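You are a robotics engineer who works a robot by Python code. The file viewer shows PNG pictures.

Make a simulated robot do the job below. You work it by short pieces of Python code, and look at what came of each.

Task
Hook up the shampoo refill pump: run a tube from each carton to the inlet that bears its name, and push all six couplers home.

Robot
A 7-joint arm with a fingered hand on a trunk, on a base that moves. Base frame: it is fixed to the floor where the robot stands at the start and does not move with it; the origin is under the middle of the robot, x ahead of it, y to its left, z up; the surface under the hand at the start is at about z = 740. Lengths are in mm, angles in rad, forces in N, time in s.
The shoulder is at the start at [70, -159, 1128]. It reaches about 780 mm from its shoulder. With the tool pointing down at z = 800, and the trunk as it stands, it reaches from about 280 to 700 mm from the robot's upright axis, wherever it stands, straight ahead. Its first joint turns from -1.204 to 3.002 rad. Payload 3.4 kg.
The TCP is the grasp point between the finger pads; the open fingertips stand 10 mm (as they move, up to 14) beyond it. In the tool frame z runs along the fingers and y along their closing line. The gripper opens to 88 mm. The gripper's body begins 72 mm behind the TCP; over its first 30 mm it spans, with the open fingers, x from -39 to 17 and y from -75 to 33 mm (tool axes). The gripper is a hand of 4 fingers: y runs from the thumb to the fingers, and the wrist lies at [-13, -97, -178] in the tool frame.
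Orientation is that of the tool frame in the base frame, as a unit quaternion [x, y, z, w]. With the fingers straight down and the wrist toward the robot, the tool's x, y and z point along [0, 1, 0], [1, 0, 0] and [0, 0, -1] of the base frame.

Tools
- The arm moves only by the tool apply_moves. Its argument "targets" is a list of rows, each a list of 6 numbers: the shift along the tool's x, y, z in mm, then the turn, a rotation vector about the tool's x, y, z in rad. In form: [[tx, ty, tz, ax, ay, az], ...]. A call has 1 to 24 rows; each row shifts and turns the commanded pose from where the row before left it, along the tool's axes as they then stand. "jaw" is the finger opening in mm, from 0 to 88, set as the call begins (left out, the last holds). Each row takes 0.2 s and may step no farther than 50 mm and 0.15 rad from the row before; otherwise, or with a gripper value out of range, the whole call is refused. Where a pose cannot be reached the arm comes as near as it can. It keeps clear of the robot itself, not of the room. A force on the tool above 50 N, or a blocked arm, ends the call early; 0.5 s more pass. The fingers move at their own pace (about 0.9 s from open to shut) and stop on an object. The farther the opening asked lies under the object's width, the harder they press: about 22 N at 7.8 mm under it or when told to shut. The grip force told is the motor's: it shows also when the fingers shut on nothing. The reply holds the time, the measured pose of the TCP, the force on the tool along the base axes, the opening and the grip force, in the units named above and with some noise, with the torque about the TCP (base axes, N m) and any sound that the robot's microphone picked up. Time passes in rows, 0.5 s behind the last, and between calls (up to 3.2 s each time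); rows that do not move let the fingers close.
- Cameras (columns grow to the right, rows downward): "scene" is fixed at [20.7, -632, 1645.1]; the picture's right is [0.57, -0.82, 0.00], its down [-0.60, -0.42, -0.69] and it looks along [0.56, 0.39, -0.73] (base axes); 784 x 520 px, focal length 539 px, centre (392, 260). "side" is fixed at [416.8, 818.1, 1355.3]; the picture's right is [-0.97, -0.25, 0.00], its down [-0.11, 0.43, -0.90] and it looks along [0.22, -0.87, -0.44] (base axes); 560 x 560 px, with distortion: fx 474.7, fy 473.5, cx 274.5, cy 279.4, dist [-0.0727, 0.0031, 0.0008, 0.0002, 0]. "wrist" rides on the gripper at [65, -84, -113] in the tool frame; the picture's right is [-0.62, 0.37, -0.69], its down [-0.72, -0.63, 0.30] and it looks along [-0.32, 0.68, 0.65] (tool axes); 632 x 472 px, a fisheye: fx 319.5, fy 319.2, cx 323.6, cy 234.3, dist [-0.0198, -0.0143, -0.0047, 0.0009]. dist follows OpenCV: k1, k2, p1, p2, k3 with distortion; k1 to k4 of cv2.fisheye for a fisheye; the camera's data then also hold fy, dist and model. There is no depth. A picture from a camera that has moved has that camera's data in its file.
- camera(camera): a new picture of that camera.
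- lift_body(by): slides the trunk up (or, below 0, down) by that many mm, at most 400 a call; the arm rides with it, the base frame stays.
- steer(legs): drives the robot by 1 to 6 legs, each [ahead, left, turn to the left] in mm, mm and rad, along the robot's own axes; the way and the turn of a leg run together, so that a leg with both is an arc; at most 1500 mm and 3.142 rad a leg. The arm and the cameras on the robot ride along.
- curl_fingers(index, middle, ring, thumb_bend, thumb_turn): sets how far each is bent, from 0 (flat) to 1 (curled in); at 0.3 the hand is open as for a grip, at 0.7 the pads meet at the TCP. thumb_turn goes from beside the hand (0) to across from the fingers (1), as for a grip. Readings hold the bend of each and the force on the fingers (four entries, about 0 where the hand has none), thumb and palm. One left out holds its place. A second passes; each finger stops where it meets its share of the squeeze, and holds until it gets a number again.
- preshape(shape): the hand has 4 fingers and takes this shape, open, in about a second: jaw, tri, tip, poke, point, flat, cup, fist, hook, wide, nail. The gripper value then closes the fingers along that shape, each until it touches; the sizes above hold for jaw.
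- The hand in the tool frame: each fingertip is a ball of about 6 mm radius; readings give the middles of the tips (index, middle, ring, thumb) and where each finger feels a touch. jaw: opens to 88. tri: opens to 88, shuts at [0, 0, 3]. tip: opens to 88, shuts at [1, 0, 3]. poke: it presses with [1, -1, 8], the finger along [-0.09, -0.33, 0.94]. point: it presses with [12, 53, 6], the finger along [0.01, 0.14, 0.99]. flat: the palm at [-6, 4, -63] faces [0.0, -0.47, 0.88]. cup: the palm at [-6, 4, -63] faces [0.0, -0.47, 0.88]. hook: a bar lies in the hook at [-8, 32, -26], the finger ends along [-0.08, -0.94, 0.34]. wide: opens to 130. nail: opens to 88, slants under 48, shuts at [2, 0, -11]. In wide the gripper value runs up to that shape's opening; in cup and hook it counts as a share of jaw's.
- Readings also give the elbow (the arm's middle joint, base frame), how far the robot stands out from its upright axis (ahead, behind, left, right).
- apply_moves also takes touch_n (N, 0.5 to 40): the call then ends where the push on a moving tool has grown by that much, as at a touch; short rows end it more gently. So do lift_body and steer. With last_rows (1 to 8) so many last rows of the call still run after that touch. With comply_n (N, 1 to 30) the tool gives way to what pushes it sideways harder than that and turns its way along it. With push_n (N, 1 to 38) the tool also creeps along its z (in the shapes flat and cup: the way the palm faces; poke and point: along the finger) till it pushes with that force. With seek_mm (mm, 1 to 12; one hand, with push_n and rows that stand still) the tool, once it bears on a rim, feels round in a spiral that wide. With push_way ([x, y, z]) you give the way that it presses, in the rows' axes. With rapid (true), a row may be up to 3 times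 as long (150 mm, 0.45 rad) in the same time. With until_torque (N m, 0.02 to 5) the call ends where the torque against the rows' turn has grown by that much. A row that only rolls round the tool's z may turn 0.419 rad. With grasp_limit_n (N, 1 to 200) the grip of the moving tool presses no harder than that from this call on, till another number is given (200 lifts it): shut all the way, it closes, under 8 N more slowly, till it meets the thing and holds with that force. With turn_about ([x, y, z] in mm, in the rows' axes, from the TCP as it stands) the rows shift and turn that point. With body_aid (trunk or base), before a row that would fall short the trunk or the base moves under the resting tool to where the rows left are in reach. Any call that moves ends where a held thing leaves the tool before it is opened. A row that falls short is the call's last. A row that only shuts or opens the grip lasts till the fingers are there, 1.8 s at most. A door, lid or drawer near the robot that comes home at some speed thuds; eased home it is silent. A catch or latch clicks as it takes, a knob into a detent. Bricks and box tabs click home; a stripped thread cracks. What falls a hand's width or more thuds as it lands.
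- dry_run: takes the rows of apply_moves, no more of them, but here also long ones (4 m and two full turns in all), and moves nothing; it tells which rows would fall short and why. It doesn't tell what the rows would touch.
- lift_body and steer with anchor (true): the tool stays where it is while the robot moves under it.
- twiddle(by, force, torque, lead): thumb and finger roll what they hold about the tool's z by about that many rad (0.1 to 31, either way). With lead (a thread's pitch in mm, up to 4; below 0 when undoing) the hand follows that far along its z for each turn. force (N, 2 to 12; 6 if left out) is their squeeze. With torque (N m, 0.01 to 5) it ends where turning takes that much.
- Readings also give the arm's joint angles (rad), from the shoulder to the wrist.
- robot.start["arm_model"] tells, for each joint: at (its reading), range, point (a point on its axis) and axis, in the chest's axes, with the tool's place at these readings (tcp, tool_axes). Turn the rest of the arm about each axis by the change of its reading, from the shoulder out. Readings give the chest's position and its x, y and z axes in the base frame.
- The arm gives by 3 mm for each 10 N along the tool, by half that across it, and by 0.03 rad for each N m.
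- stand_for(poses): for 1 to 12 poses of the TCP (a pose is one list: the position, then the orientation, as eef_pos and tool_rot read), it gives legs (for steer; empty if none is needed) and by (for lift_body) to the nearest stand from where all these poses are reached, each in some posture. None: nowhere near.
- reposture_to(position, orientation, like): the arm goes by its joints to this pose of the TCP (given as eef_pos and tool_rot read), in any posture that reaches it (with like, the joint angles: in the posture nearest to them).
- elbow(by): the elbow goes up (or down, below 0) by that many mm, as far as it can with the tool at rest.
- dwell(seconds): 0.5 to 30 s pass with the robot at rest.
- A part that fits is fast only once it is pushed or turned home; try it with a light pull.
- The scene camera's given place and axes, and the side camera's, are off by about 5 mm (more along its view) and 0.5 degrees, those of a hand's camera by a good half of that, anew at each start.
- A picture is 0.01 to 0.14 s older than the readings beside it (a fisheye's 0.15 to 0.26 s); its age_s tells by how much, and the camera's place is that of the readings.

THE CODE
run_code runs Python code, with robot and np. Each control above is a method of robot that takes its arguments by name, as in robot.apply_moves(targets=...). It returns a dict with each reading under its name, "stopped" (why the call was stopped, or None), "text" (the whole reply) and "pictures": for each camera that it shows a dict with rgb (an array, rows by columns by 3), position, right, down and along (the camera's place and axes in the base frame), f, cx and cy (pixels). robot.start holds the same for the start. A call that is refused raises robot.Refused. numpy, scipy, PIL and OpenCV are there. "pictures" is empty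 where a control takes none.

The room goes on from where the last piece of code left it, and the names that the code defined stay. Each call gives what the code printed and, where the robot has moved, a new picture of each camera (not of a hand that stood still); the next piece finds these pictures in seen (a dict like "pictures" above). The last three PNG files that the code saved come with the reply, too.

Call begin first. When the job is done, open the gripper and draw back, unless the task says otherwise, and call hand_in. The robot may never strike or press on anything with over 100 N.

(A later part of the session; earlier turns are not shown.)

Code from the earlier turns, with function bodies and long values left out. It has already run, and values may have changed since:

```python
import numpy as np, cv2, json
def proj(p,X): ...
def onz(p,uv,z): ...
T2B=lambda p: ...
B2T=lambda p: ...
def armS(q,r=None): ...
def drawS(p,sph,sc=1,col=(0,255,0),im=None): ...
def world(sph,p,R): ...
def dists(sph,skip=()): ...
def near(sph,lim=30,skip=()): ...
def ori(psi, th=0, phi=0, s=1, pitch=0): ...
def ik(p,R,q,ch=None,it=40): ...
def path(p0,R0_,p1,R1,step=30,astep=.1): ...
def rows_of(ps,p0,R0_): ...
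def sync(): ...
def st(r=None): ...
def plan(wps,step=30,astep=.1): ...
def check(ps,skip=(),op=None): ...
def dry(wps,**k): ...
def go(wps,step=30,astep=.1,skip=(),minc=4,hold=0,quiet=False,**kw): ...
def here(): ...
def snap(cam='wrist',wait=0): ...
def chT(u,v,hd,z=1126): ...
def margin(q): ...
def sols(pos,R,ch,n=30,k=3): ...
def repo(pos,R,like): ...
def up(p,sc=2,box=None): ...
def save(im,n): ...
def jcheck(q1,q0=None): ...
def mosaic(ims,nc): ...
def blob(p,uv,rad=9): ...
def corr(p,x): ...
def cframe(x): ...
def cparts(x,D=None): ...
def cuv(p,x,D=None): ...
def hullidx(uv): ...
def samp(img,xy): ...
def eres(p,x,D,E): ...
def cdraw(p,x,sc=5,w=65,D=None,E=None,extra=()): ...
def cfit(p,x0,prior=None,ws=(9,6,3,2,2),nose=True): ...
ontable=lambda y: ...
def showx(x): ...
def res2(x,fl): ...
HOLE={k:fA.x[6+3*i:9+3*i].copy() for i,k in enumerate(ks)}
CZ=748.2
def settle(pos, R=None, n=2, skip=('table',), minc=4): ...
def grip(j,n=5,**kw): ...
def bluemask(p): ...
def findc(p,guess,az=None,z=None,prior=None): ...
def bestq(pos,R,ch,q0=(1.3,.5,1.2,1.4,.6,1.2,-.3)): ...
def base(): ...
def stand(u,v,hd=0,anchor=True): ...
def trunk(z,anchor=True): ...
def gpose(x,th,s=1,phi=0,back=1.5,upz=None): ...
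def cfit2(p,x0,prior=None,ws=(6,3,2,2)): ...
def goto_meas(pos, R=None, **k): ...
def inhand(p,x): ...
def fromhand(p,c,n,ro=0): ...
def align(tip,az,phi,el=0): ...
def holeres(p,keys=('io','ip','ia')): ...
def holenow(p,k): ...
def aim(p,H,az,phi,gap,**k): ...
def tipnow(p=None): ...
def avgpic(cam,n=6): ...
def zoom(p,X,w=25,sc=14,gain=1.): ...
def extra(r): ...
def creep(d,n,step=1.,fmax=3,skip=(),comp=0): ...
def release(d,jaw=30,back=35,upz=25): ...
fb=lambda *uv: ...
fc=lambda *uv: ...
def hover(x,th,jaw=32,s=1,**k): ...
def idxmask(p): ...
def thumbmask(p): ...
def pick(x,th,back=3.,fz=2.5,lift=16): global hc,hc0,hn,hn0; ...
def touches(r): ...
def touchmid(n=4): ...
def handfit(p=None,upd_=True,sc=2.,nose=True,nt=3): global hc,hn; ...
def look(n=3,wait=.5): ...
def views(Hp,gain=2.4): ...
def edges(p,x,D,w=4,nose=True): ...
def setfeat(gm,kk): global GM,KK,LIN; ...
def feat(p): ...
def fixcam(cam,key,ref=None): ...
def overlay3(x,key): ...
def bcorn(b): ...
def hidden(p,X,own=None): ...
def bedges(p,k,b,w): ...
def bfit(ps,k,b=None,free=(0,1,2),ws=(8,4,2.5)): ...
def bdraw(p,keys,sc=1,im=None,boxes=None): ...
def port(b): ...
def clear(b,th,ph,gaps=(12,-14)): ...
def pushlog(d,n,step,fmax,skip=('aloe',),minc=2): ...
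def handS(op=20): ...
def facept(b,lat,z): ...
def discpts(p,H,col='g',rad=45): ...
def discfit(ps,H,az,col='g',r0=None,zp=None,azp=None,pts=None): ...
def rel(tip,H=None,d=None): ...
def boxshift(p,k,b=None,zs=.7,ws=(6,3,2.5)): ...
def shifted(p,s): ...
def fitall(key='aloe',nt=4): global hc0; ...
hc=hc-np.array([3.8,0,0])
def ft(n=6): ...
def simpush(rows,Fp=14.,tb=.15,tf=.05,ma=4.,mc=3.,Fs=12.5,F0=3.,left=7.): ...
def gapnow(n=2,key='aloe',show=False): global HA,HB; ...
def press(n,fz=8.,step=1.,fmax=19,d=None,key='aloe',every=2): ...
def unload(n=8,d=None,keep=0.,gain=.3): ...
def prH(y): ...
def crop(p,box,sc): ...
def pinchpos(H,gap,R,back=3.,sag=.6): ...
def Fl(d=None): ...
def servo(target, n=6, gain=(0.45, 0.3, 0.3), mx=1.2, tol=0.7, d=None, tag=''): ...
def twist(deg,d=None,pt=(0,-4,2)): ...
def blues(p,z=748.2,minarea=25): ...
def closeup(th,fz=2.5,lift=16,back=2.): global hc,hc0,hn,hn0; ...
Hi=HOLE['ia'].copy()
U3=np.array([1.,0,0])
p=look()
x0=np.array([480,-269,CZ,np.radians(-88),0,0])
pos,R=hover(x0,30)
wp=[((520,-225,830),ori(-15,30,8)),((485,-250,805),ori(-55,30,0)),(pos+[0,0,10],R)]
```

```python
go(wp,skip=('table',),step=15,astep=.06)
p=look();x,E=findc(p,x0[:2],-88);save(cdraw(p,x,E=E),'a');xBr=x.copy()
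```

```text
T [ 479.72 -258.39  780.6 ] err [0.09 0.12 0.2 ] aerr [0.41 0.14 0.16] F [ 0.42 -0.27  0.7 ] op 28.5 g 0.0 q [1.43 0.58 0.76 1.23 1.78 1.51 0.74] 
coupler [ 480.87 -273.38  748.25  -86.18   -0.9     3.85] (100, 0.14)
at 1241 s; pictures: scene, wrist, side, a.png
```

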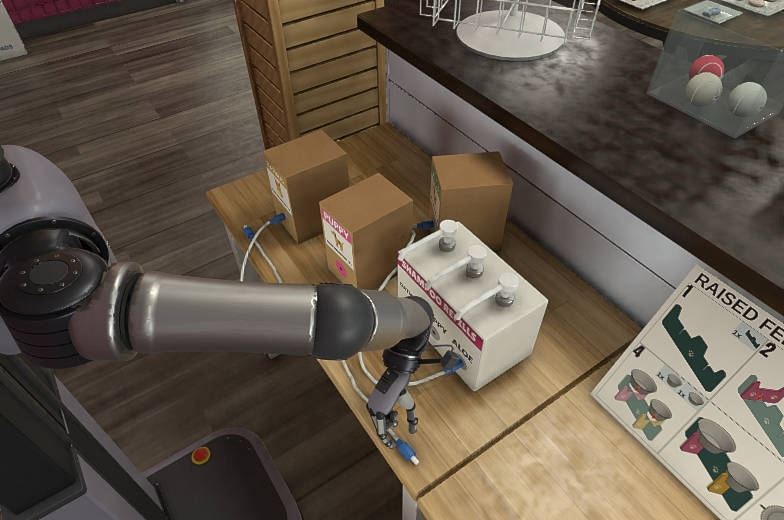

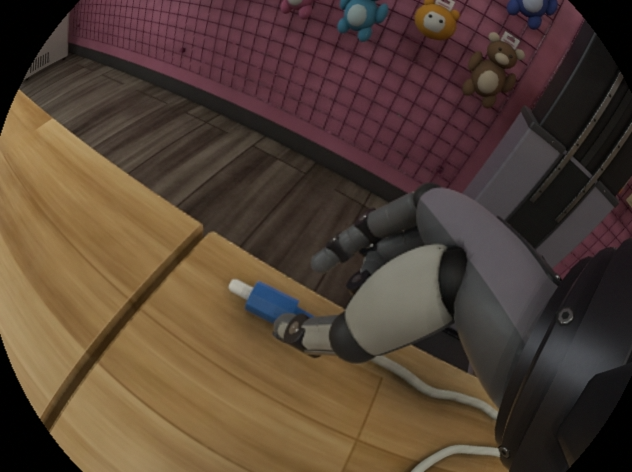

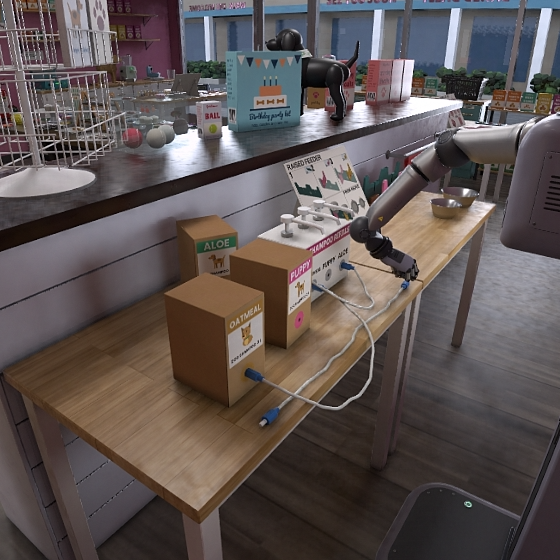

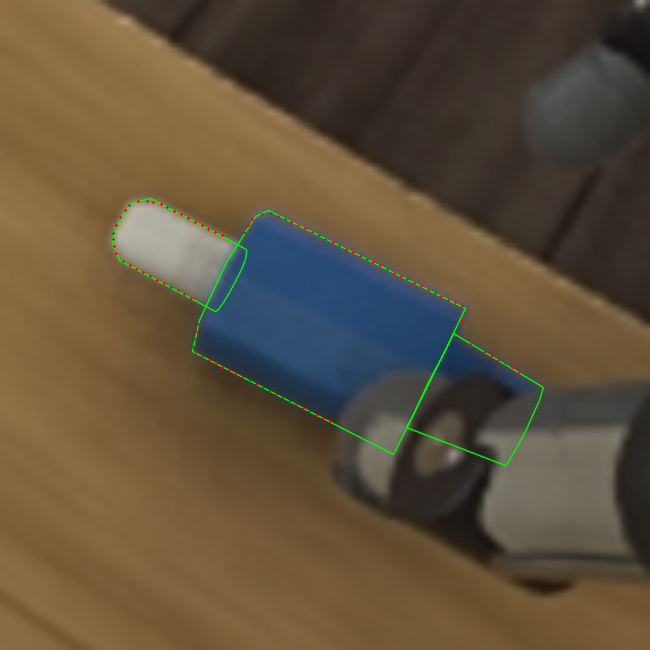

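```python
print([B2T(onz(p,uv,740.))[:2] for uv in ((240,247),(290,277),(330,301))])
grip(25,4)
pos,R=hover(xBr,30)
go([(here()+pos-B2T(p['tp']),R)],skip=('table',),step=6)
p=pick(xBr,30,back=2.)
```

```text
[array([ 452.  , -312.76]), array([ 452.24, -273.95]), array([ 453.14, -243.97])]
T [ 479.63 -258.42  780.7 ] err [-0.01  0.08  0.3 ] aerr [0.43 0.13 0.09] F [-0.1  -0.2   0.03] op 23.9 g 0.1 q [1.43 0.58 0.76 1.23 1.78 1.51 0.74] 
  tips [[0.5, 18.8, 3.3], [-8.2, -3.9, -40.2], [-21.6, -6.5, -47.2], [0.5, -20.5, 2.8]] [0.0, 0.0, 0.0, 0.1, 0.0, 0.0]
T [ 479.44 -264.7   771.5 ] err [-0.24  0.26  1.52] aerr [0.07 0.13 0.12] F [-0.88 -0.23  0.5 ] op 23.9 g 0.0 q [1.41 0.57 0.75 1.21 1.76 1.49 0.71] 
on table [ 481.11 -273.44  748.25  -85.78   -0.15    1.02] (97, 0.15)
T [ 479.77 -269.5   750.5 ] err [0.46 1.22 1.22] aerr [0.19 0.06 0.33] F [-0.28  0.58  2.77] op 23.9 g 0.0 q [1.34 0.54 0.75 1.12 1.75 1.45 0.67] ['touch: [-, -, -, [-3.4, -19.5, 10.1]]']
[0.1, 0.0, 0.1, 0.0, 3.3, 0.1]
T [ 480.61 -270.03  749.7 ] err [1.3  0.69 0.42] aerr [0.19 0.06 0.33] F [0.94 0.58 2.77] op 9.6 g 21.9 q [1.34 0.54 0.75 1.11 1.75 1.45 0.67] ['touch: [[0.7, 7.8, 3.0], -, -, [0.7, -10.4, 3.5]]']
  tips [[0.9, 10.8, 2.3], [-8.1, -2.3, -48.8], [-21.3, -3.7, -53.4], [0.5, -12.3, 3.7]] [22.6, 0.0, 0.0, 0.0, 25.1, 0.0]
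T [ 479.9  -270.41  765.  ] err [ 0.59  0.31 -0.28] aerr [0.19 0.06 0.33] F [ 0.57 -0.1   0.  ] op 10.4 g 10.3 q [1.39 0.57 0.75 1.18 1.75 1.47 0.69] ['touch: [[0.4, 8.2, 3.0], -, -, [0.1, -9.5, 3.2]]']
coupler [ 481.72 -275.03  763.38  -85.89    0.01    4.22] (77, 0.12) hand [ 3.54 -0.45  3.54] [0.87 0.01 0.5 ] pitch 29.8 tip [ 483.66 -302.1   763.38] touch [-0.17  8.07  2.67 -0.13 -8.97  3.33]
at 1255 s; pictures: scene, wrist, side, a.png
```

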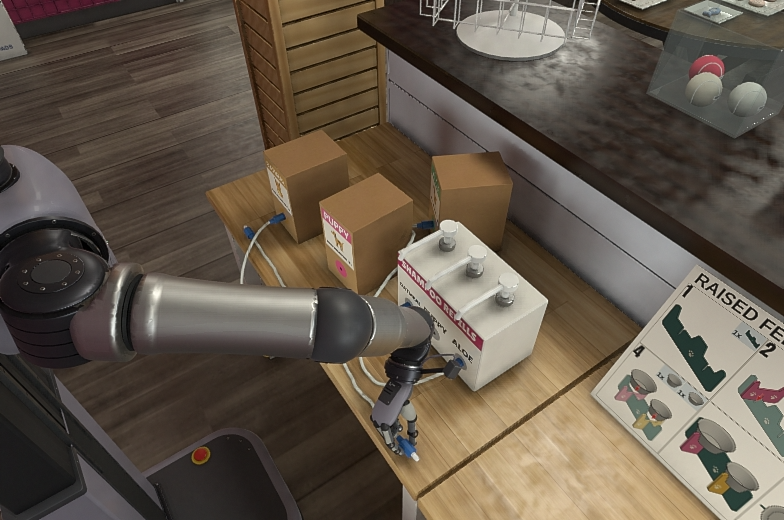

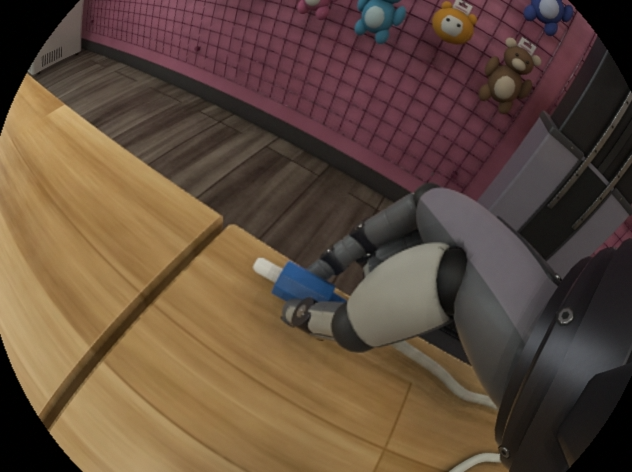

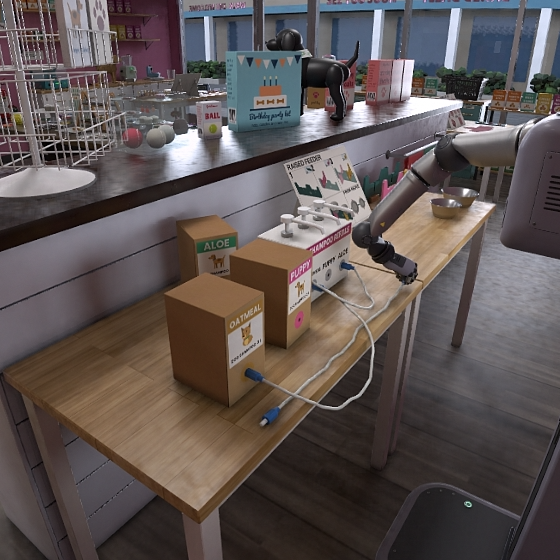

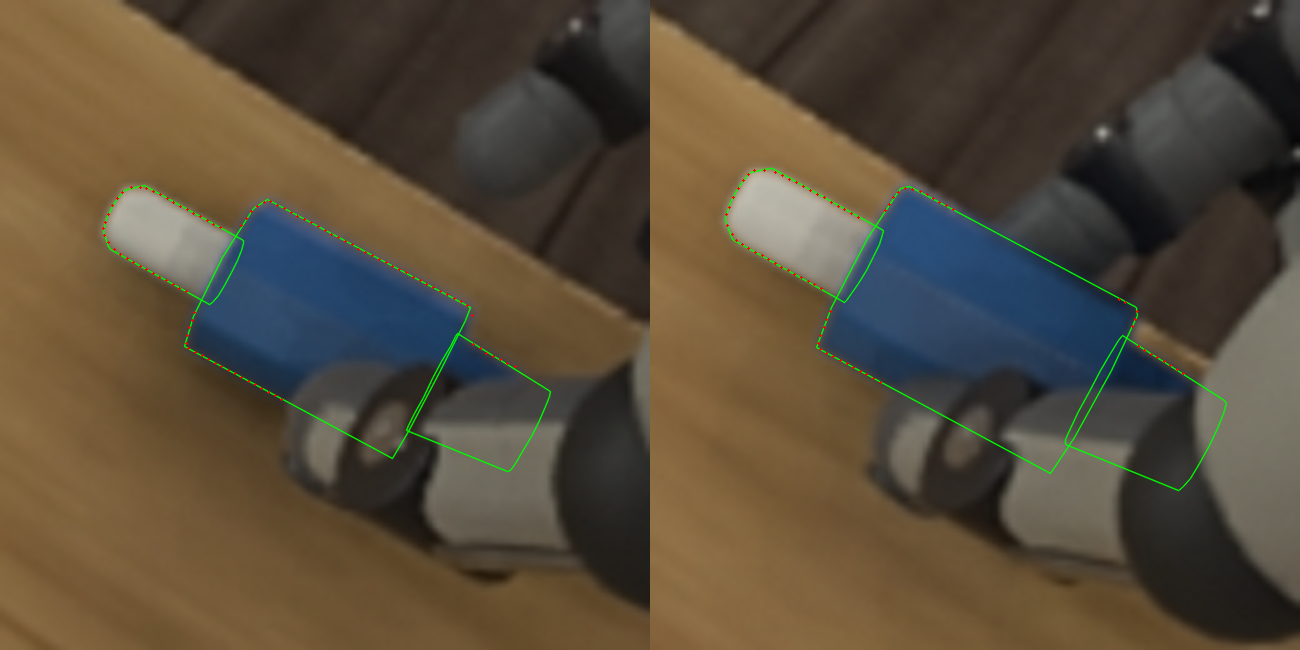

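```python
wp=[((482,-340,768),ori(-86,30)),((495,-425,768),ori(-82,30))]
dry(wp,skip=('table','table2'))
ok=go(wp,skip=('table','table2'),step=10,touch_n=3)
sc_=avgpic('scene',2);print(blues(sc_));save(up(sc_,3,(220,200,480,480)),'a')
```

```text
({'sp2': (13.4, 54)}, 0.001, array([1.29, 0.68, 0.71, 0.78, 1.71, 1.37, 0.22]))
every row is in reach
fingertips at the last pose, as now bent (base frame): [[301.0, -572.0, 766.0], [322.0, -543.0, 808.0], [326.0, -530.0, 806.0], [326.0, -579.0, 766.0]]
T [ 496.14 -425.23  768.3 ] err [ 1.14 -0.23  0.3 ] aerr [ 0.12  0.13 -0.  ] F [ 0.33  0.55 -0.7 ] op 10.3 g 10.3 q [1.3  0.68 0.71 0.78 1.71 1.38 0.22] ['touch: [[-0.1, 8.1, 3.3], -, -, [1.3, -9.3, 3.0]]']
[([277.0, 218.0], 79, [562.0, 390.0]), ([425.0, 224.0], 67, [850.0, 169.0]), ([276.0, 273.0], 92, [480.0, 228.0]), ([403.0, 309.0], 129, [657.0, -14.0]), ([470.0, 515.0], 139, [508.0, -411.0])]
at 1262 s; pictures: scene, wrist, side, a.png
```

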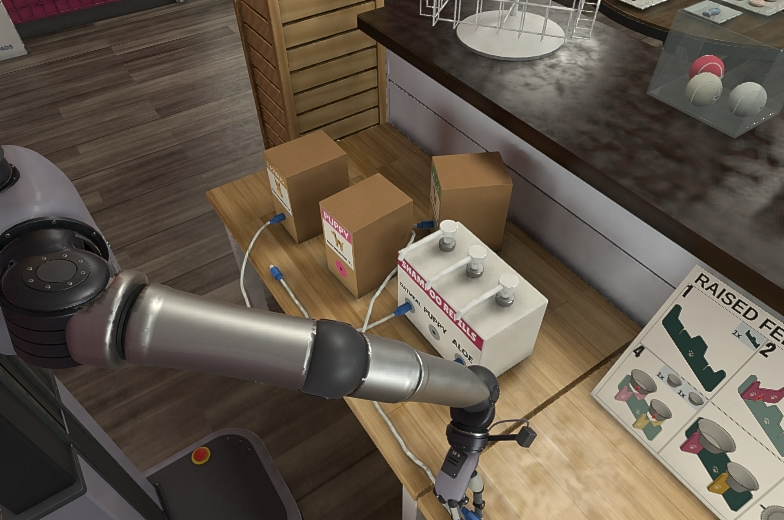

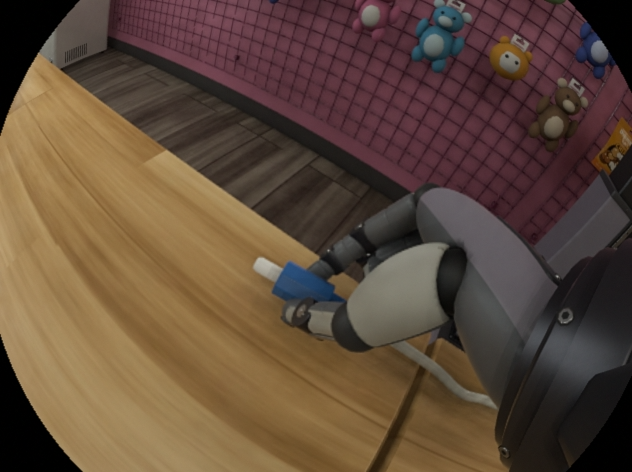

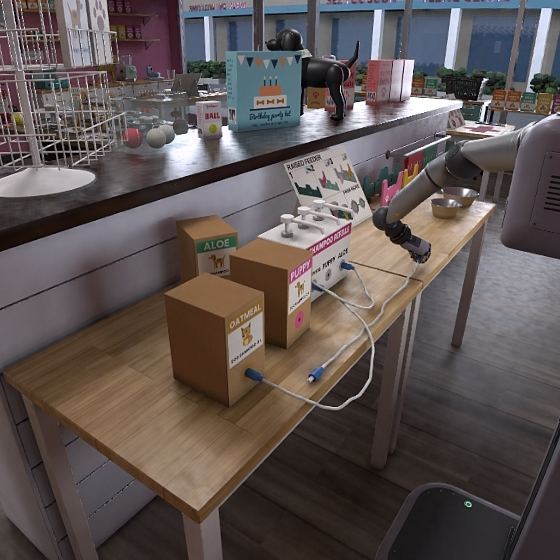

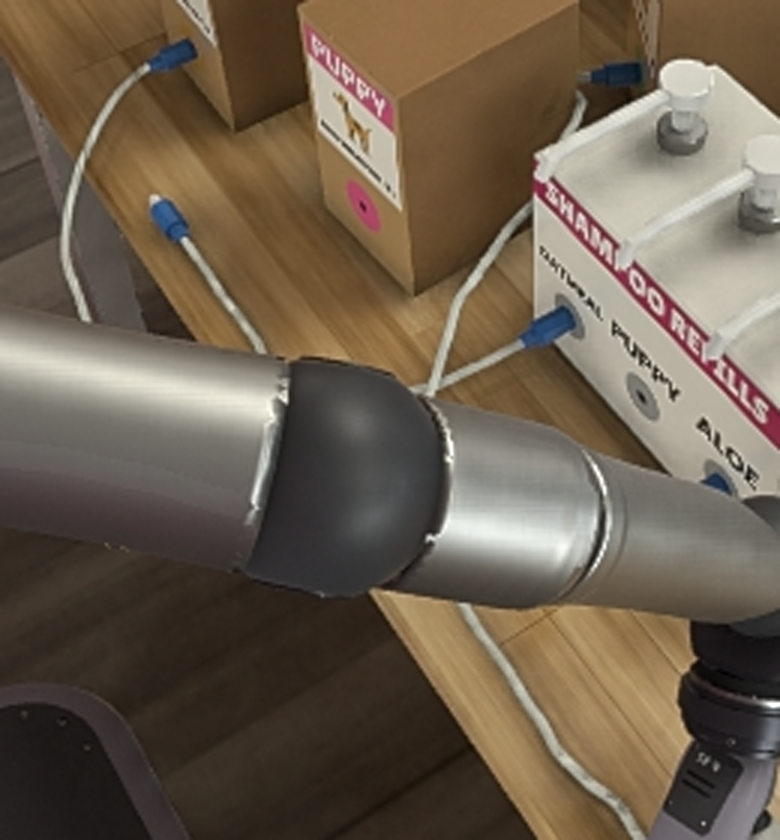

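```python
wp=[((540,-420,785),ori(-50,30)),((582,-385,800),ori(-10,30,5)),((580,-300,812),ori(15,30,12)),((562,-205,822),ori(15,30,16))]
dry(wp,skip=('table','table2'))
ok=go(wp,skip=('table','table2'),step=12,astep=.06,touch_n=3)
sc_=avgpic('scene',2);print(blues(sc_))
```

```text
({}, 0.001, array([1.85, 0.89, 0.42, 1.94, 0.51, 0.83, 0.11]))
every row is in reach
fingertips at the last pose, as now bent (base frame): [[454.0, -403.0, 817.0], [421.0, -398.0, 861.0], [408.0, -395.0, 859.0], [458.0, -379.0, 824.0]]
T [ 561.54 -204.84  822.5 ] err [-0.46  0.16  0.5 ] aerr [ 0.18  0.14 -0.01] F [-0.15 -0.16 -0.2 ] op 11.0 g 10.0 q [1.88 0.9  0.41 1.95 0.53 0.83 0.09] ['touch: [[0.1, 8.3, 2.8], -, -, [0.7, -9.4, 2.6]]']
[([277.0, 218.0], 81, [561.0, 390.0]), ([425.0, 224.0], 65, [850.0, 169.0]), ([278.0, 277.0], 98, [480.0, 214.0]), ([454.0, 366.0], 165, [658.0, -183.0])]
at 1275 s; pictures: scene, wrist, side
```

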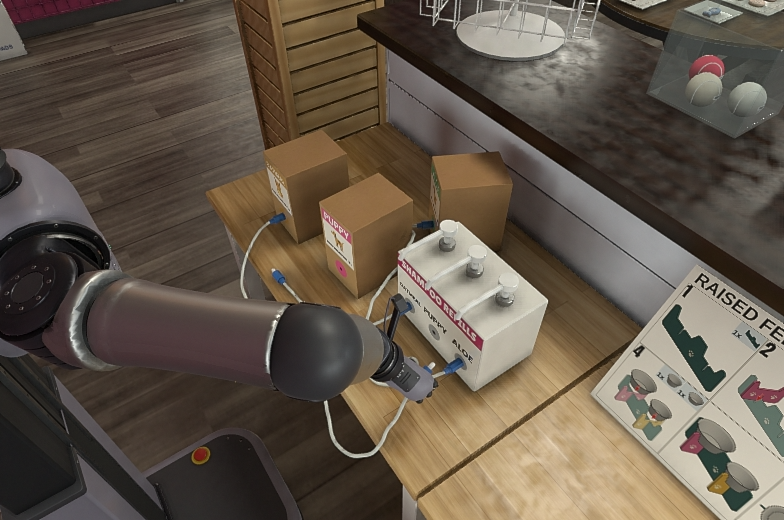

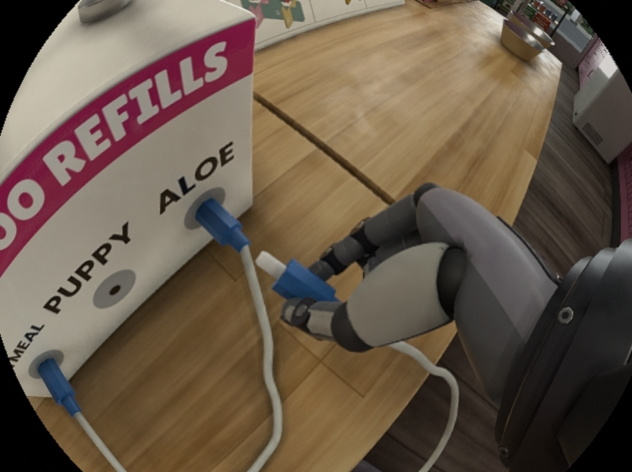

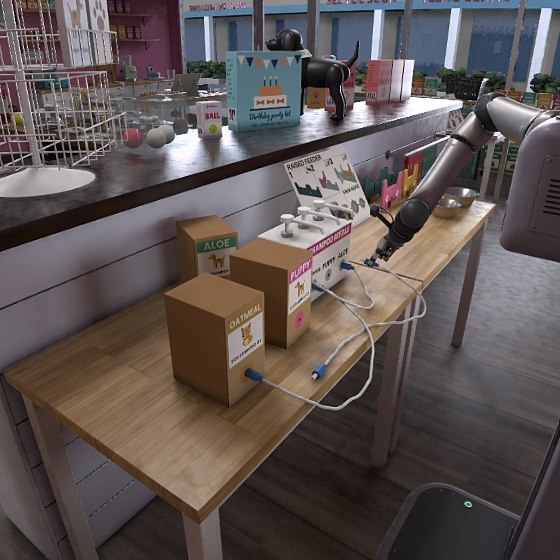

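```python
Hi=HOLE['ip'].copy()
p,x,E,tip=handfit(sc=3);hc0=hc.copy()
a1=align(Hi-U3*55+[0,-5,15],3,19);a2=align(Hi-U3*40,0,19.3);a3=align(Hi-U3*20,0,19.3)
dry([a1,a2,a3,align(Hi+U3*17,0,19.3)],skip=('table',))
go([a1,a2],skip=('table',),step=10,astep=.06,touch_n=3)
pa=look();holeres(pa,('ip',))
go([a3],skip=('table',),step=8)
p,x,E,tip=handfit(nt=4);holeres(p,('ip',));hc0=(hc0+hc)/2
H=holenow(p,'ip');rel(tip,H,U3)
save(np.hstack([cdraw(p,x,E=E),zoom(p,Hi,65,5,1.3)]),'a')
```

```text
coupler [ 565.4  -201.96  820.53    8.14    4.47   21.5 ] (80, 0.28) hand [ 3.94 -0.16  3.72] [0.91 0.09 0.4 ] pitch 23.7 tip [ 592.18 -198.13  822.65] touch [ 0.03  8.9   3.13  0.83 -9.2   2.77]
({'sp0': (5.8, 56), 'sp1': (5.9, 57), 'pump': (6.9, 0)}, 0.001, array([1.65, 0.52, 0.63, 1.56, 1.  , 0.83, 0.01]))
every row is in reach
fingertips at the last pose, as now bent (base frame): [[549.0, -355.0, 786.0], [518.0, -349.0, 832.0], [505.0, -344.0, 831.0], [554.0, -331.0, 794.0]]
T [ 578.59 -127.23  791.3 ] err [ 1.36 -0.36 -0.28] aerr [0.16 0.32 0.23] F [-0.12 -0.26  0.  ] op 10.7 g 9.8 q [1.7  0.61 0.59 1.8  0.83 0.92 0.17] ['touch: [[0.0, 7.7, 3.1], -, -, [1.0, -9.2, 2.7]]']
ip [-1.33  1.89] shift [-0.05  1.16 -0.3 ]
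T [ 597.81 -126.56  792.5 ] err [0.58 0.31 0.92] aerr [0.16 0.32 0.23] F [-0.21 -0.29  0.6 ] op 10.1 g 10.2 q [1.69 0.58 0.6  1.73 0.89 0.88 0.12] ['touch: [[-0.2, 8.5, 2.9], -, -, [0.5, -9.1, 2.5]]']
coupler [ 602.24 -124.2   789.22    4.51   -0.15   19.95] (82, 0.32) hand [ 3.49 -0.06  4.12] [0.91 0.02 0.42] pitch 24.9 tip [ 629.29 -122.06  789.15] touch [-0.05  9.05  3.12  0.4  -9.17  3.17]
ip [-1.84  0.81] shift [ 0.48  0.91 -0.09]
tip-hole along,left,z [-20.62   2.7   -0.83]
at 1289 s; pictures: scene, wrist, side, a.png
```

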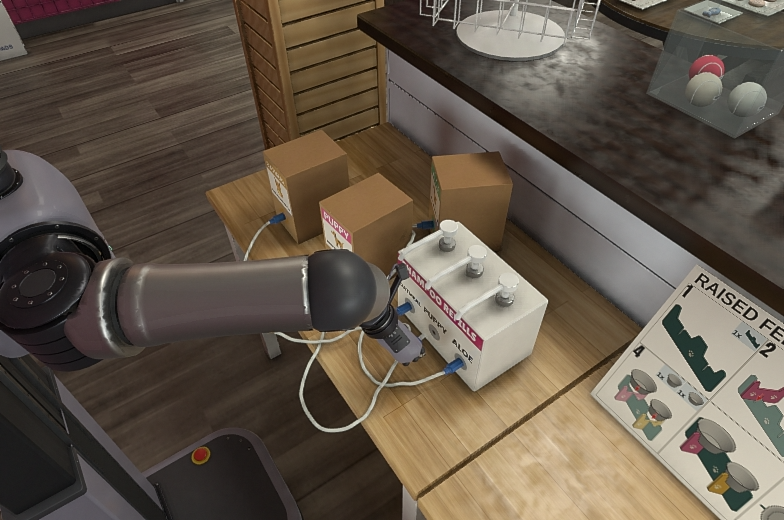

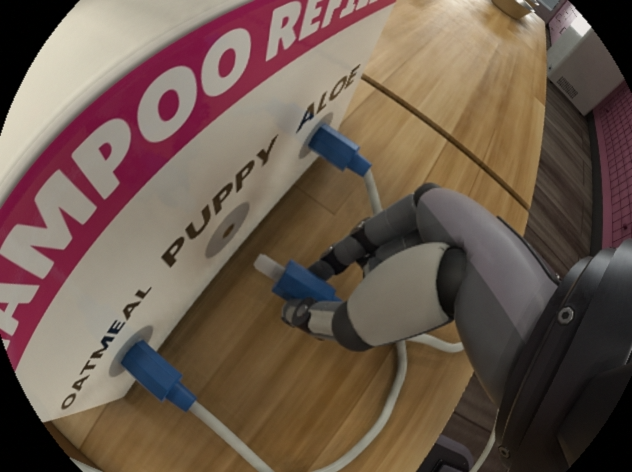

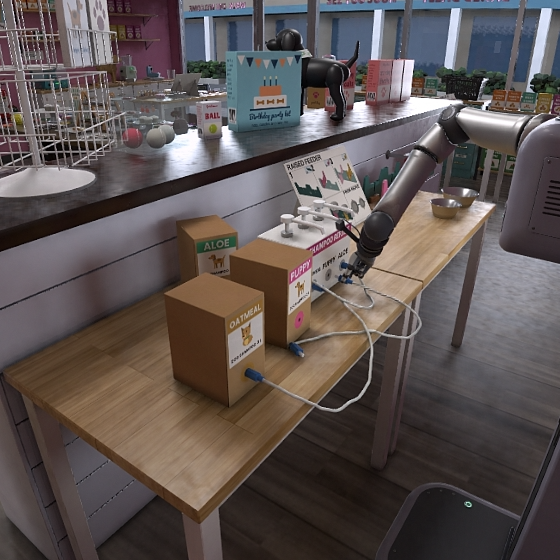

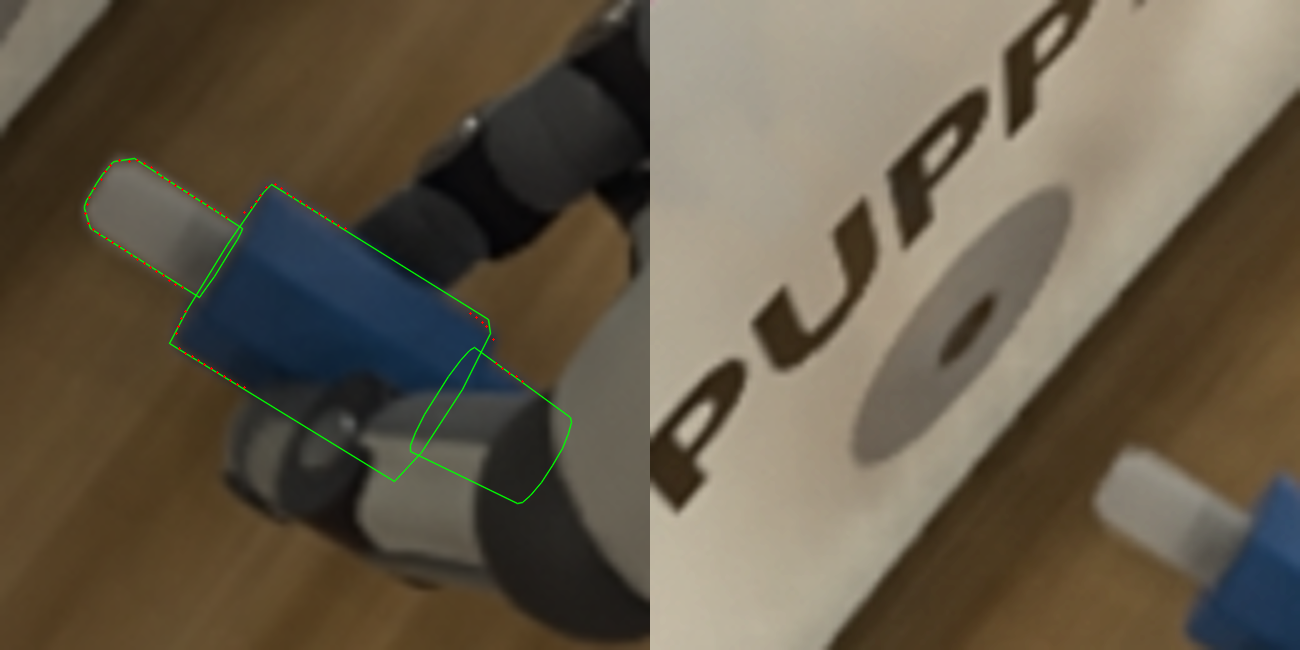

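```python
aim(p,H,0,19.3,14,skip=('table',))
p,x,E,tip=handfit(nt=4);holeres(p,('ip',));hc0=(hc0+hc)/2
H=holenow(p,'ip');rel(tip,H,U3)
aim(p,H,0,19.3,8,skip=('table',))
p,x,E,tip=handfit(nt=4);holeres(p,('ip',));hc0=(hc0+hc)/2
H2=holenow(p,'ip');rel(tip,H2,U3);rel(tip,H,U3)
sd_=avgpic('side',1);sc_=avgpic('scene',1)
save(np.hstack([zoom(p,Hi,65,5,1.3),up(sd_,5,(280,180,410,310)),up(sc_,5,(360,230,490,360))]),'a')
```

```text
T [ 604.74 -128.21  792.4 ] err [ 1.07 -1.15  0.07] aerr [0.15 0.21 0.19] F [ 0.46 -0.36 -0.2 ] op 10.6 g 10.0 q [1.68 0.56 0.62 1.69 0.95 0.92 0.15] ['touch: [[-0.4, 9.0, 3.0], -, -, [1.9, -9.9, 2.9]]']
coupler [ 609.95 -126.08  790.54   -1.61    1.76   22.19] (83, 0.25) hand [4.04 0.21 4.28] [0.92 0.04 0.39] pitch 22.9 tip [ 637.06 -126.84  791.37] touch [ 0.05  9.17  2.65  1.43 -8.75  3.3 ]
ip [-1.67 -0.99] shift [0.96 0.1  0.19]
tip-hole along,left,z [-13.33  -1.26   1.11]
T [ 611.26 -127.34  792.3 ] err [ 2.2  -0.63  0.07] aerr [-0.09  0.15 -0.16] F [-0.99 -0.48 -1.  ] op 10.7 g 9.9 q [1.68 0.54 0.62 1.65 1.01 0.9  0.07] ['touch: [[0.3, 9.4, 3.2], -, -, [2.3, -9.5, 2.8]]']
coupler [ 614.98 -123.66  790.9     1.73   -1.51   21.15] (81, 0.28) hand [ 3.76 -0.16  3.85] [0.91 0.02 0.42] pitch 25.0 tip [ 642.1  -122.84  790.18] touch [ 0.25  8.85  3.17  1.   -9.17  3.45]
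hole not seen
tip-hole along,left,z [-7.33  2.84  0.11]
tip-hole along,left,z [-8.29  2.74 -0.08]
at 1304 s; pictures: scene, wrist, side, a.png
```

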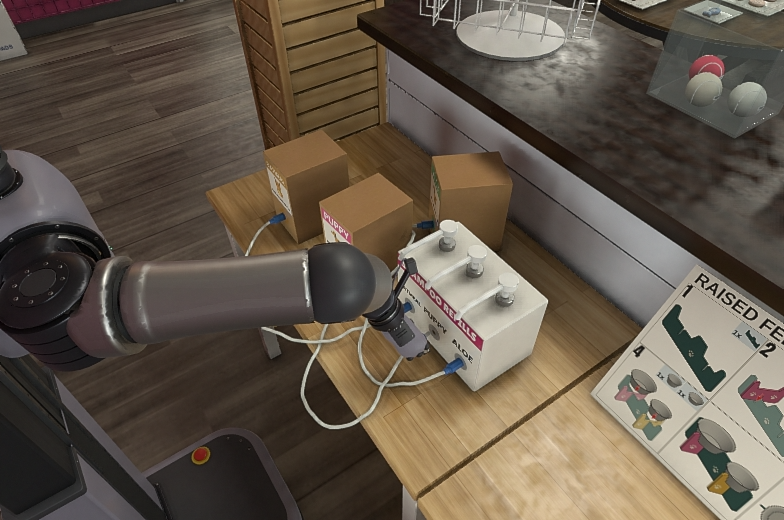

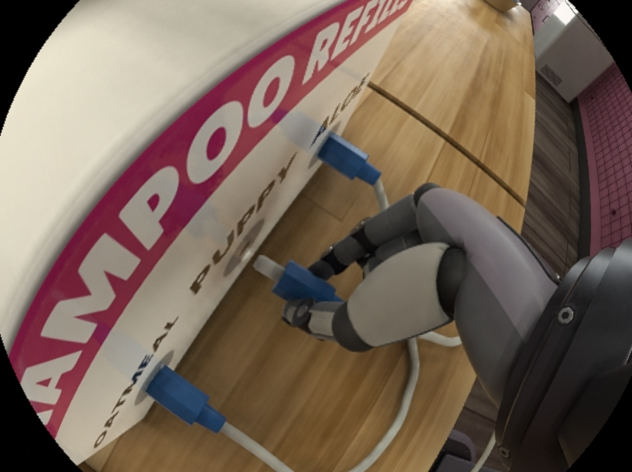

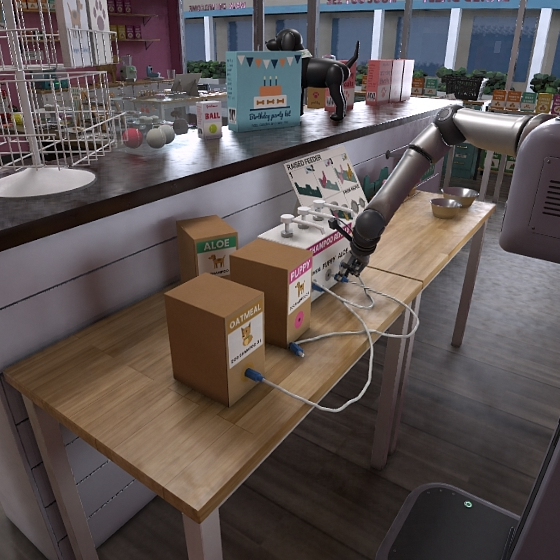

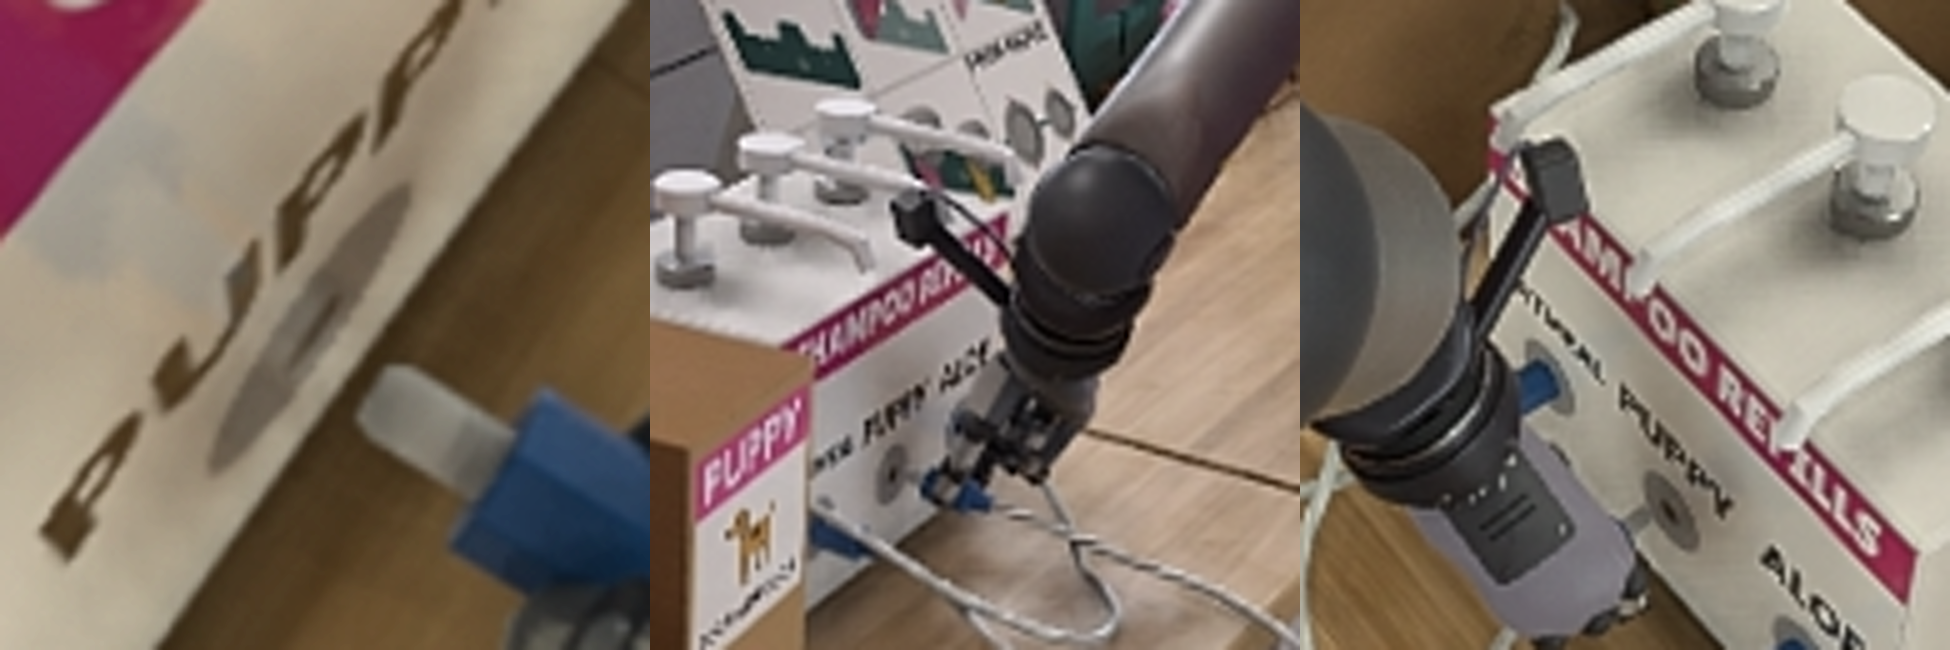

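```python
go([(here()+[0,-2.0,0],None)],hold=2,quiet=True,skip=('table',))
p,x,E,tip=handfit(nt=4);rel(tip,Hi,U3)
def cross(p,X,im,c0,w,sc,col):
    uv=proj(p,T2B(X));cv2.drawMarker(im,(int((uv[0]-c0[0]+.5)*sc),int((uv[1]-c0[1]+.5)*sc)),col,cv2.MARKER_CROSS,14,1)
def zx(p,H,tip,d,w=40,sc=14,gain=1.3):
    im=zoom(p,H,w,sc,gain).copy();c=proj(p,T2B(H)).round().astype(int);c0=(c[0]-w,c[1]-w)
    cross(p,H,im,c0,w,sc,(0,255,0));cross(p,tip+d*((H-tip)@d),im,c0,w,sc,(255,0,0));cross(p,tip,im,c0,w,sc,(255,255,0));return im
save(zx(p,Hi,tip,U3),'a')
```

```text
coupler [ 614.41 -127.26  790.97    0.69   -0.69   22.07] (85, 0.27) hand [4.   0.16 4.27] [0.91 0.03 0.41] pitch 23.9 tip [ 641.54 -126.93  790.64] touch [-0.2   9.05  3.15  1.22 -8.73  3.07]
tip-hole along,left,z [-7.89 -1.26  0.57]
at 1309 s; pictures: scene, wrist, side, a.png
```

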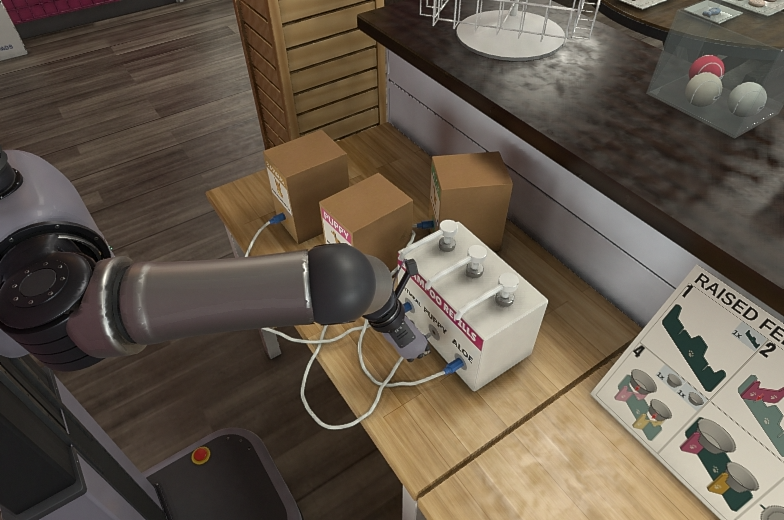

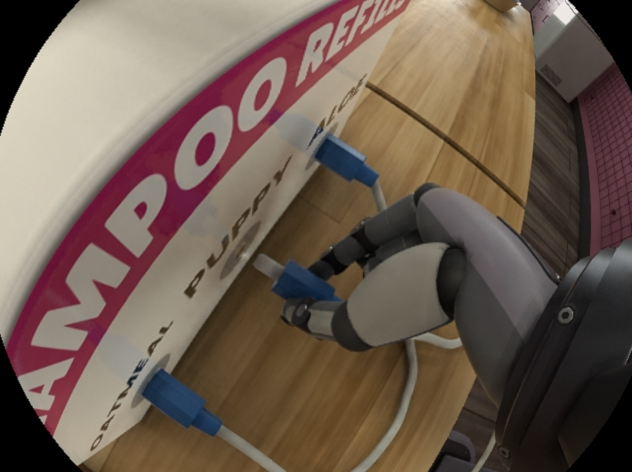

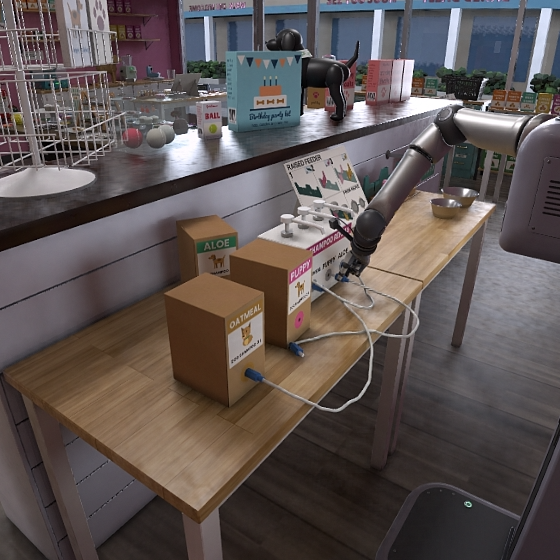

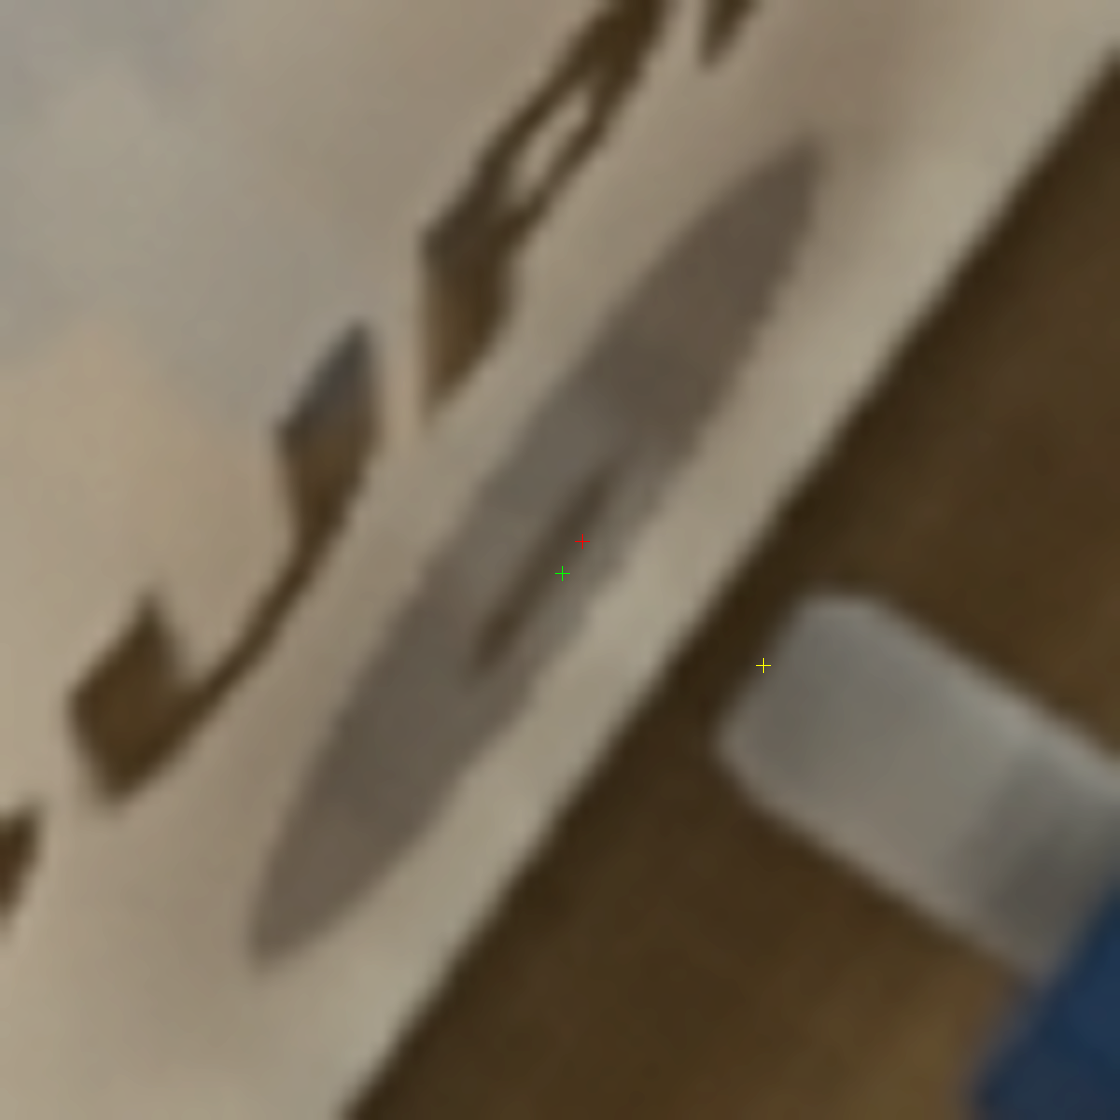

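```python
go([(here()+[6,.7,-.3],None)],hold=2,step=3,quiet=True,skip=('table',))
creep(U3,10,1.1,4.0,skip=('table',),comp=.1)
p=look(1);sd_=avgpic('side',2);sc_=avgpic('scene',2)
save(np.hstack([zoom(p,Hi,65,5,1.3),zoom(sd_,Hi,13,25,1.3),zoom(sc_,Hi,13,25,1.3)]),'a')
```

```text
0 tip [ 649.54 -127.04  789.94] F [ 0.08 -0.08 -0.37] g 10.0 [-0.7, 11.7, 3.3] [1.3, -13.0, 2.7] []
1 tip [ 650.55 -127.73  788.74] F [ 0.09 -0.13  0.07] g 10.0 [-0.7, 11.7, 3.3] [1.3, -13.0, 2.7] []
2 tip [ 651.84 -128.31  790.14] F [-0.44 -0.44 -0.52] g 10.0 [-0.7, 11.7, 3.3] [-0.3, -13.4, 3.4] []
3 tip [ 652.27 -127.19  788.54] F [-1.53 -0.22 -0.2 ] g 9.5 [-0.7, 11.7, 3.3] [-0.3, -13.4, 3.4] []
4 tip [ 652.6  -127.57  788.63] F [-2.73 -0.47 -0.8 ] g 22.0 [1.2, 12.2, 3.2] [0.9, -11.4, 1.7] []
5 tip [ 652.78 -127.54  788.31] F [-4.15 -0.7  -0.98] g 22.5 [1.2, 12.2, 3.2] [-1.3, -11.7, 1.9] []
at 1318 s; pictures: scene, wrist, side, a.png
```

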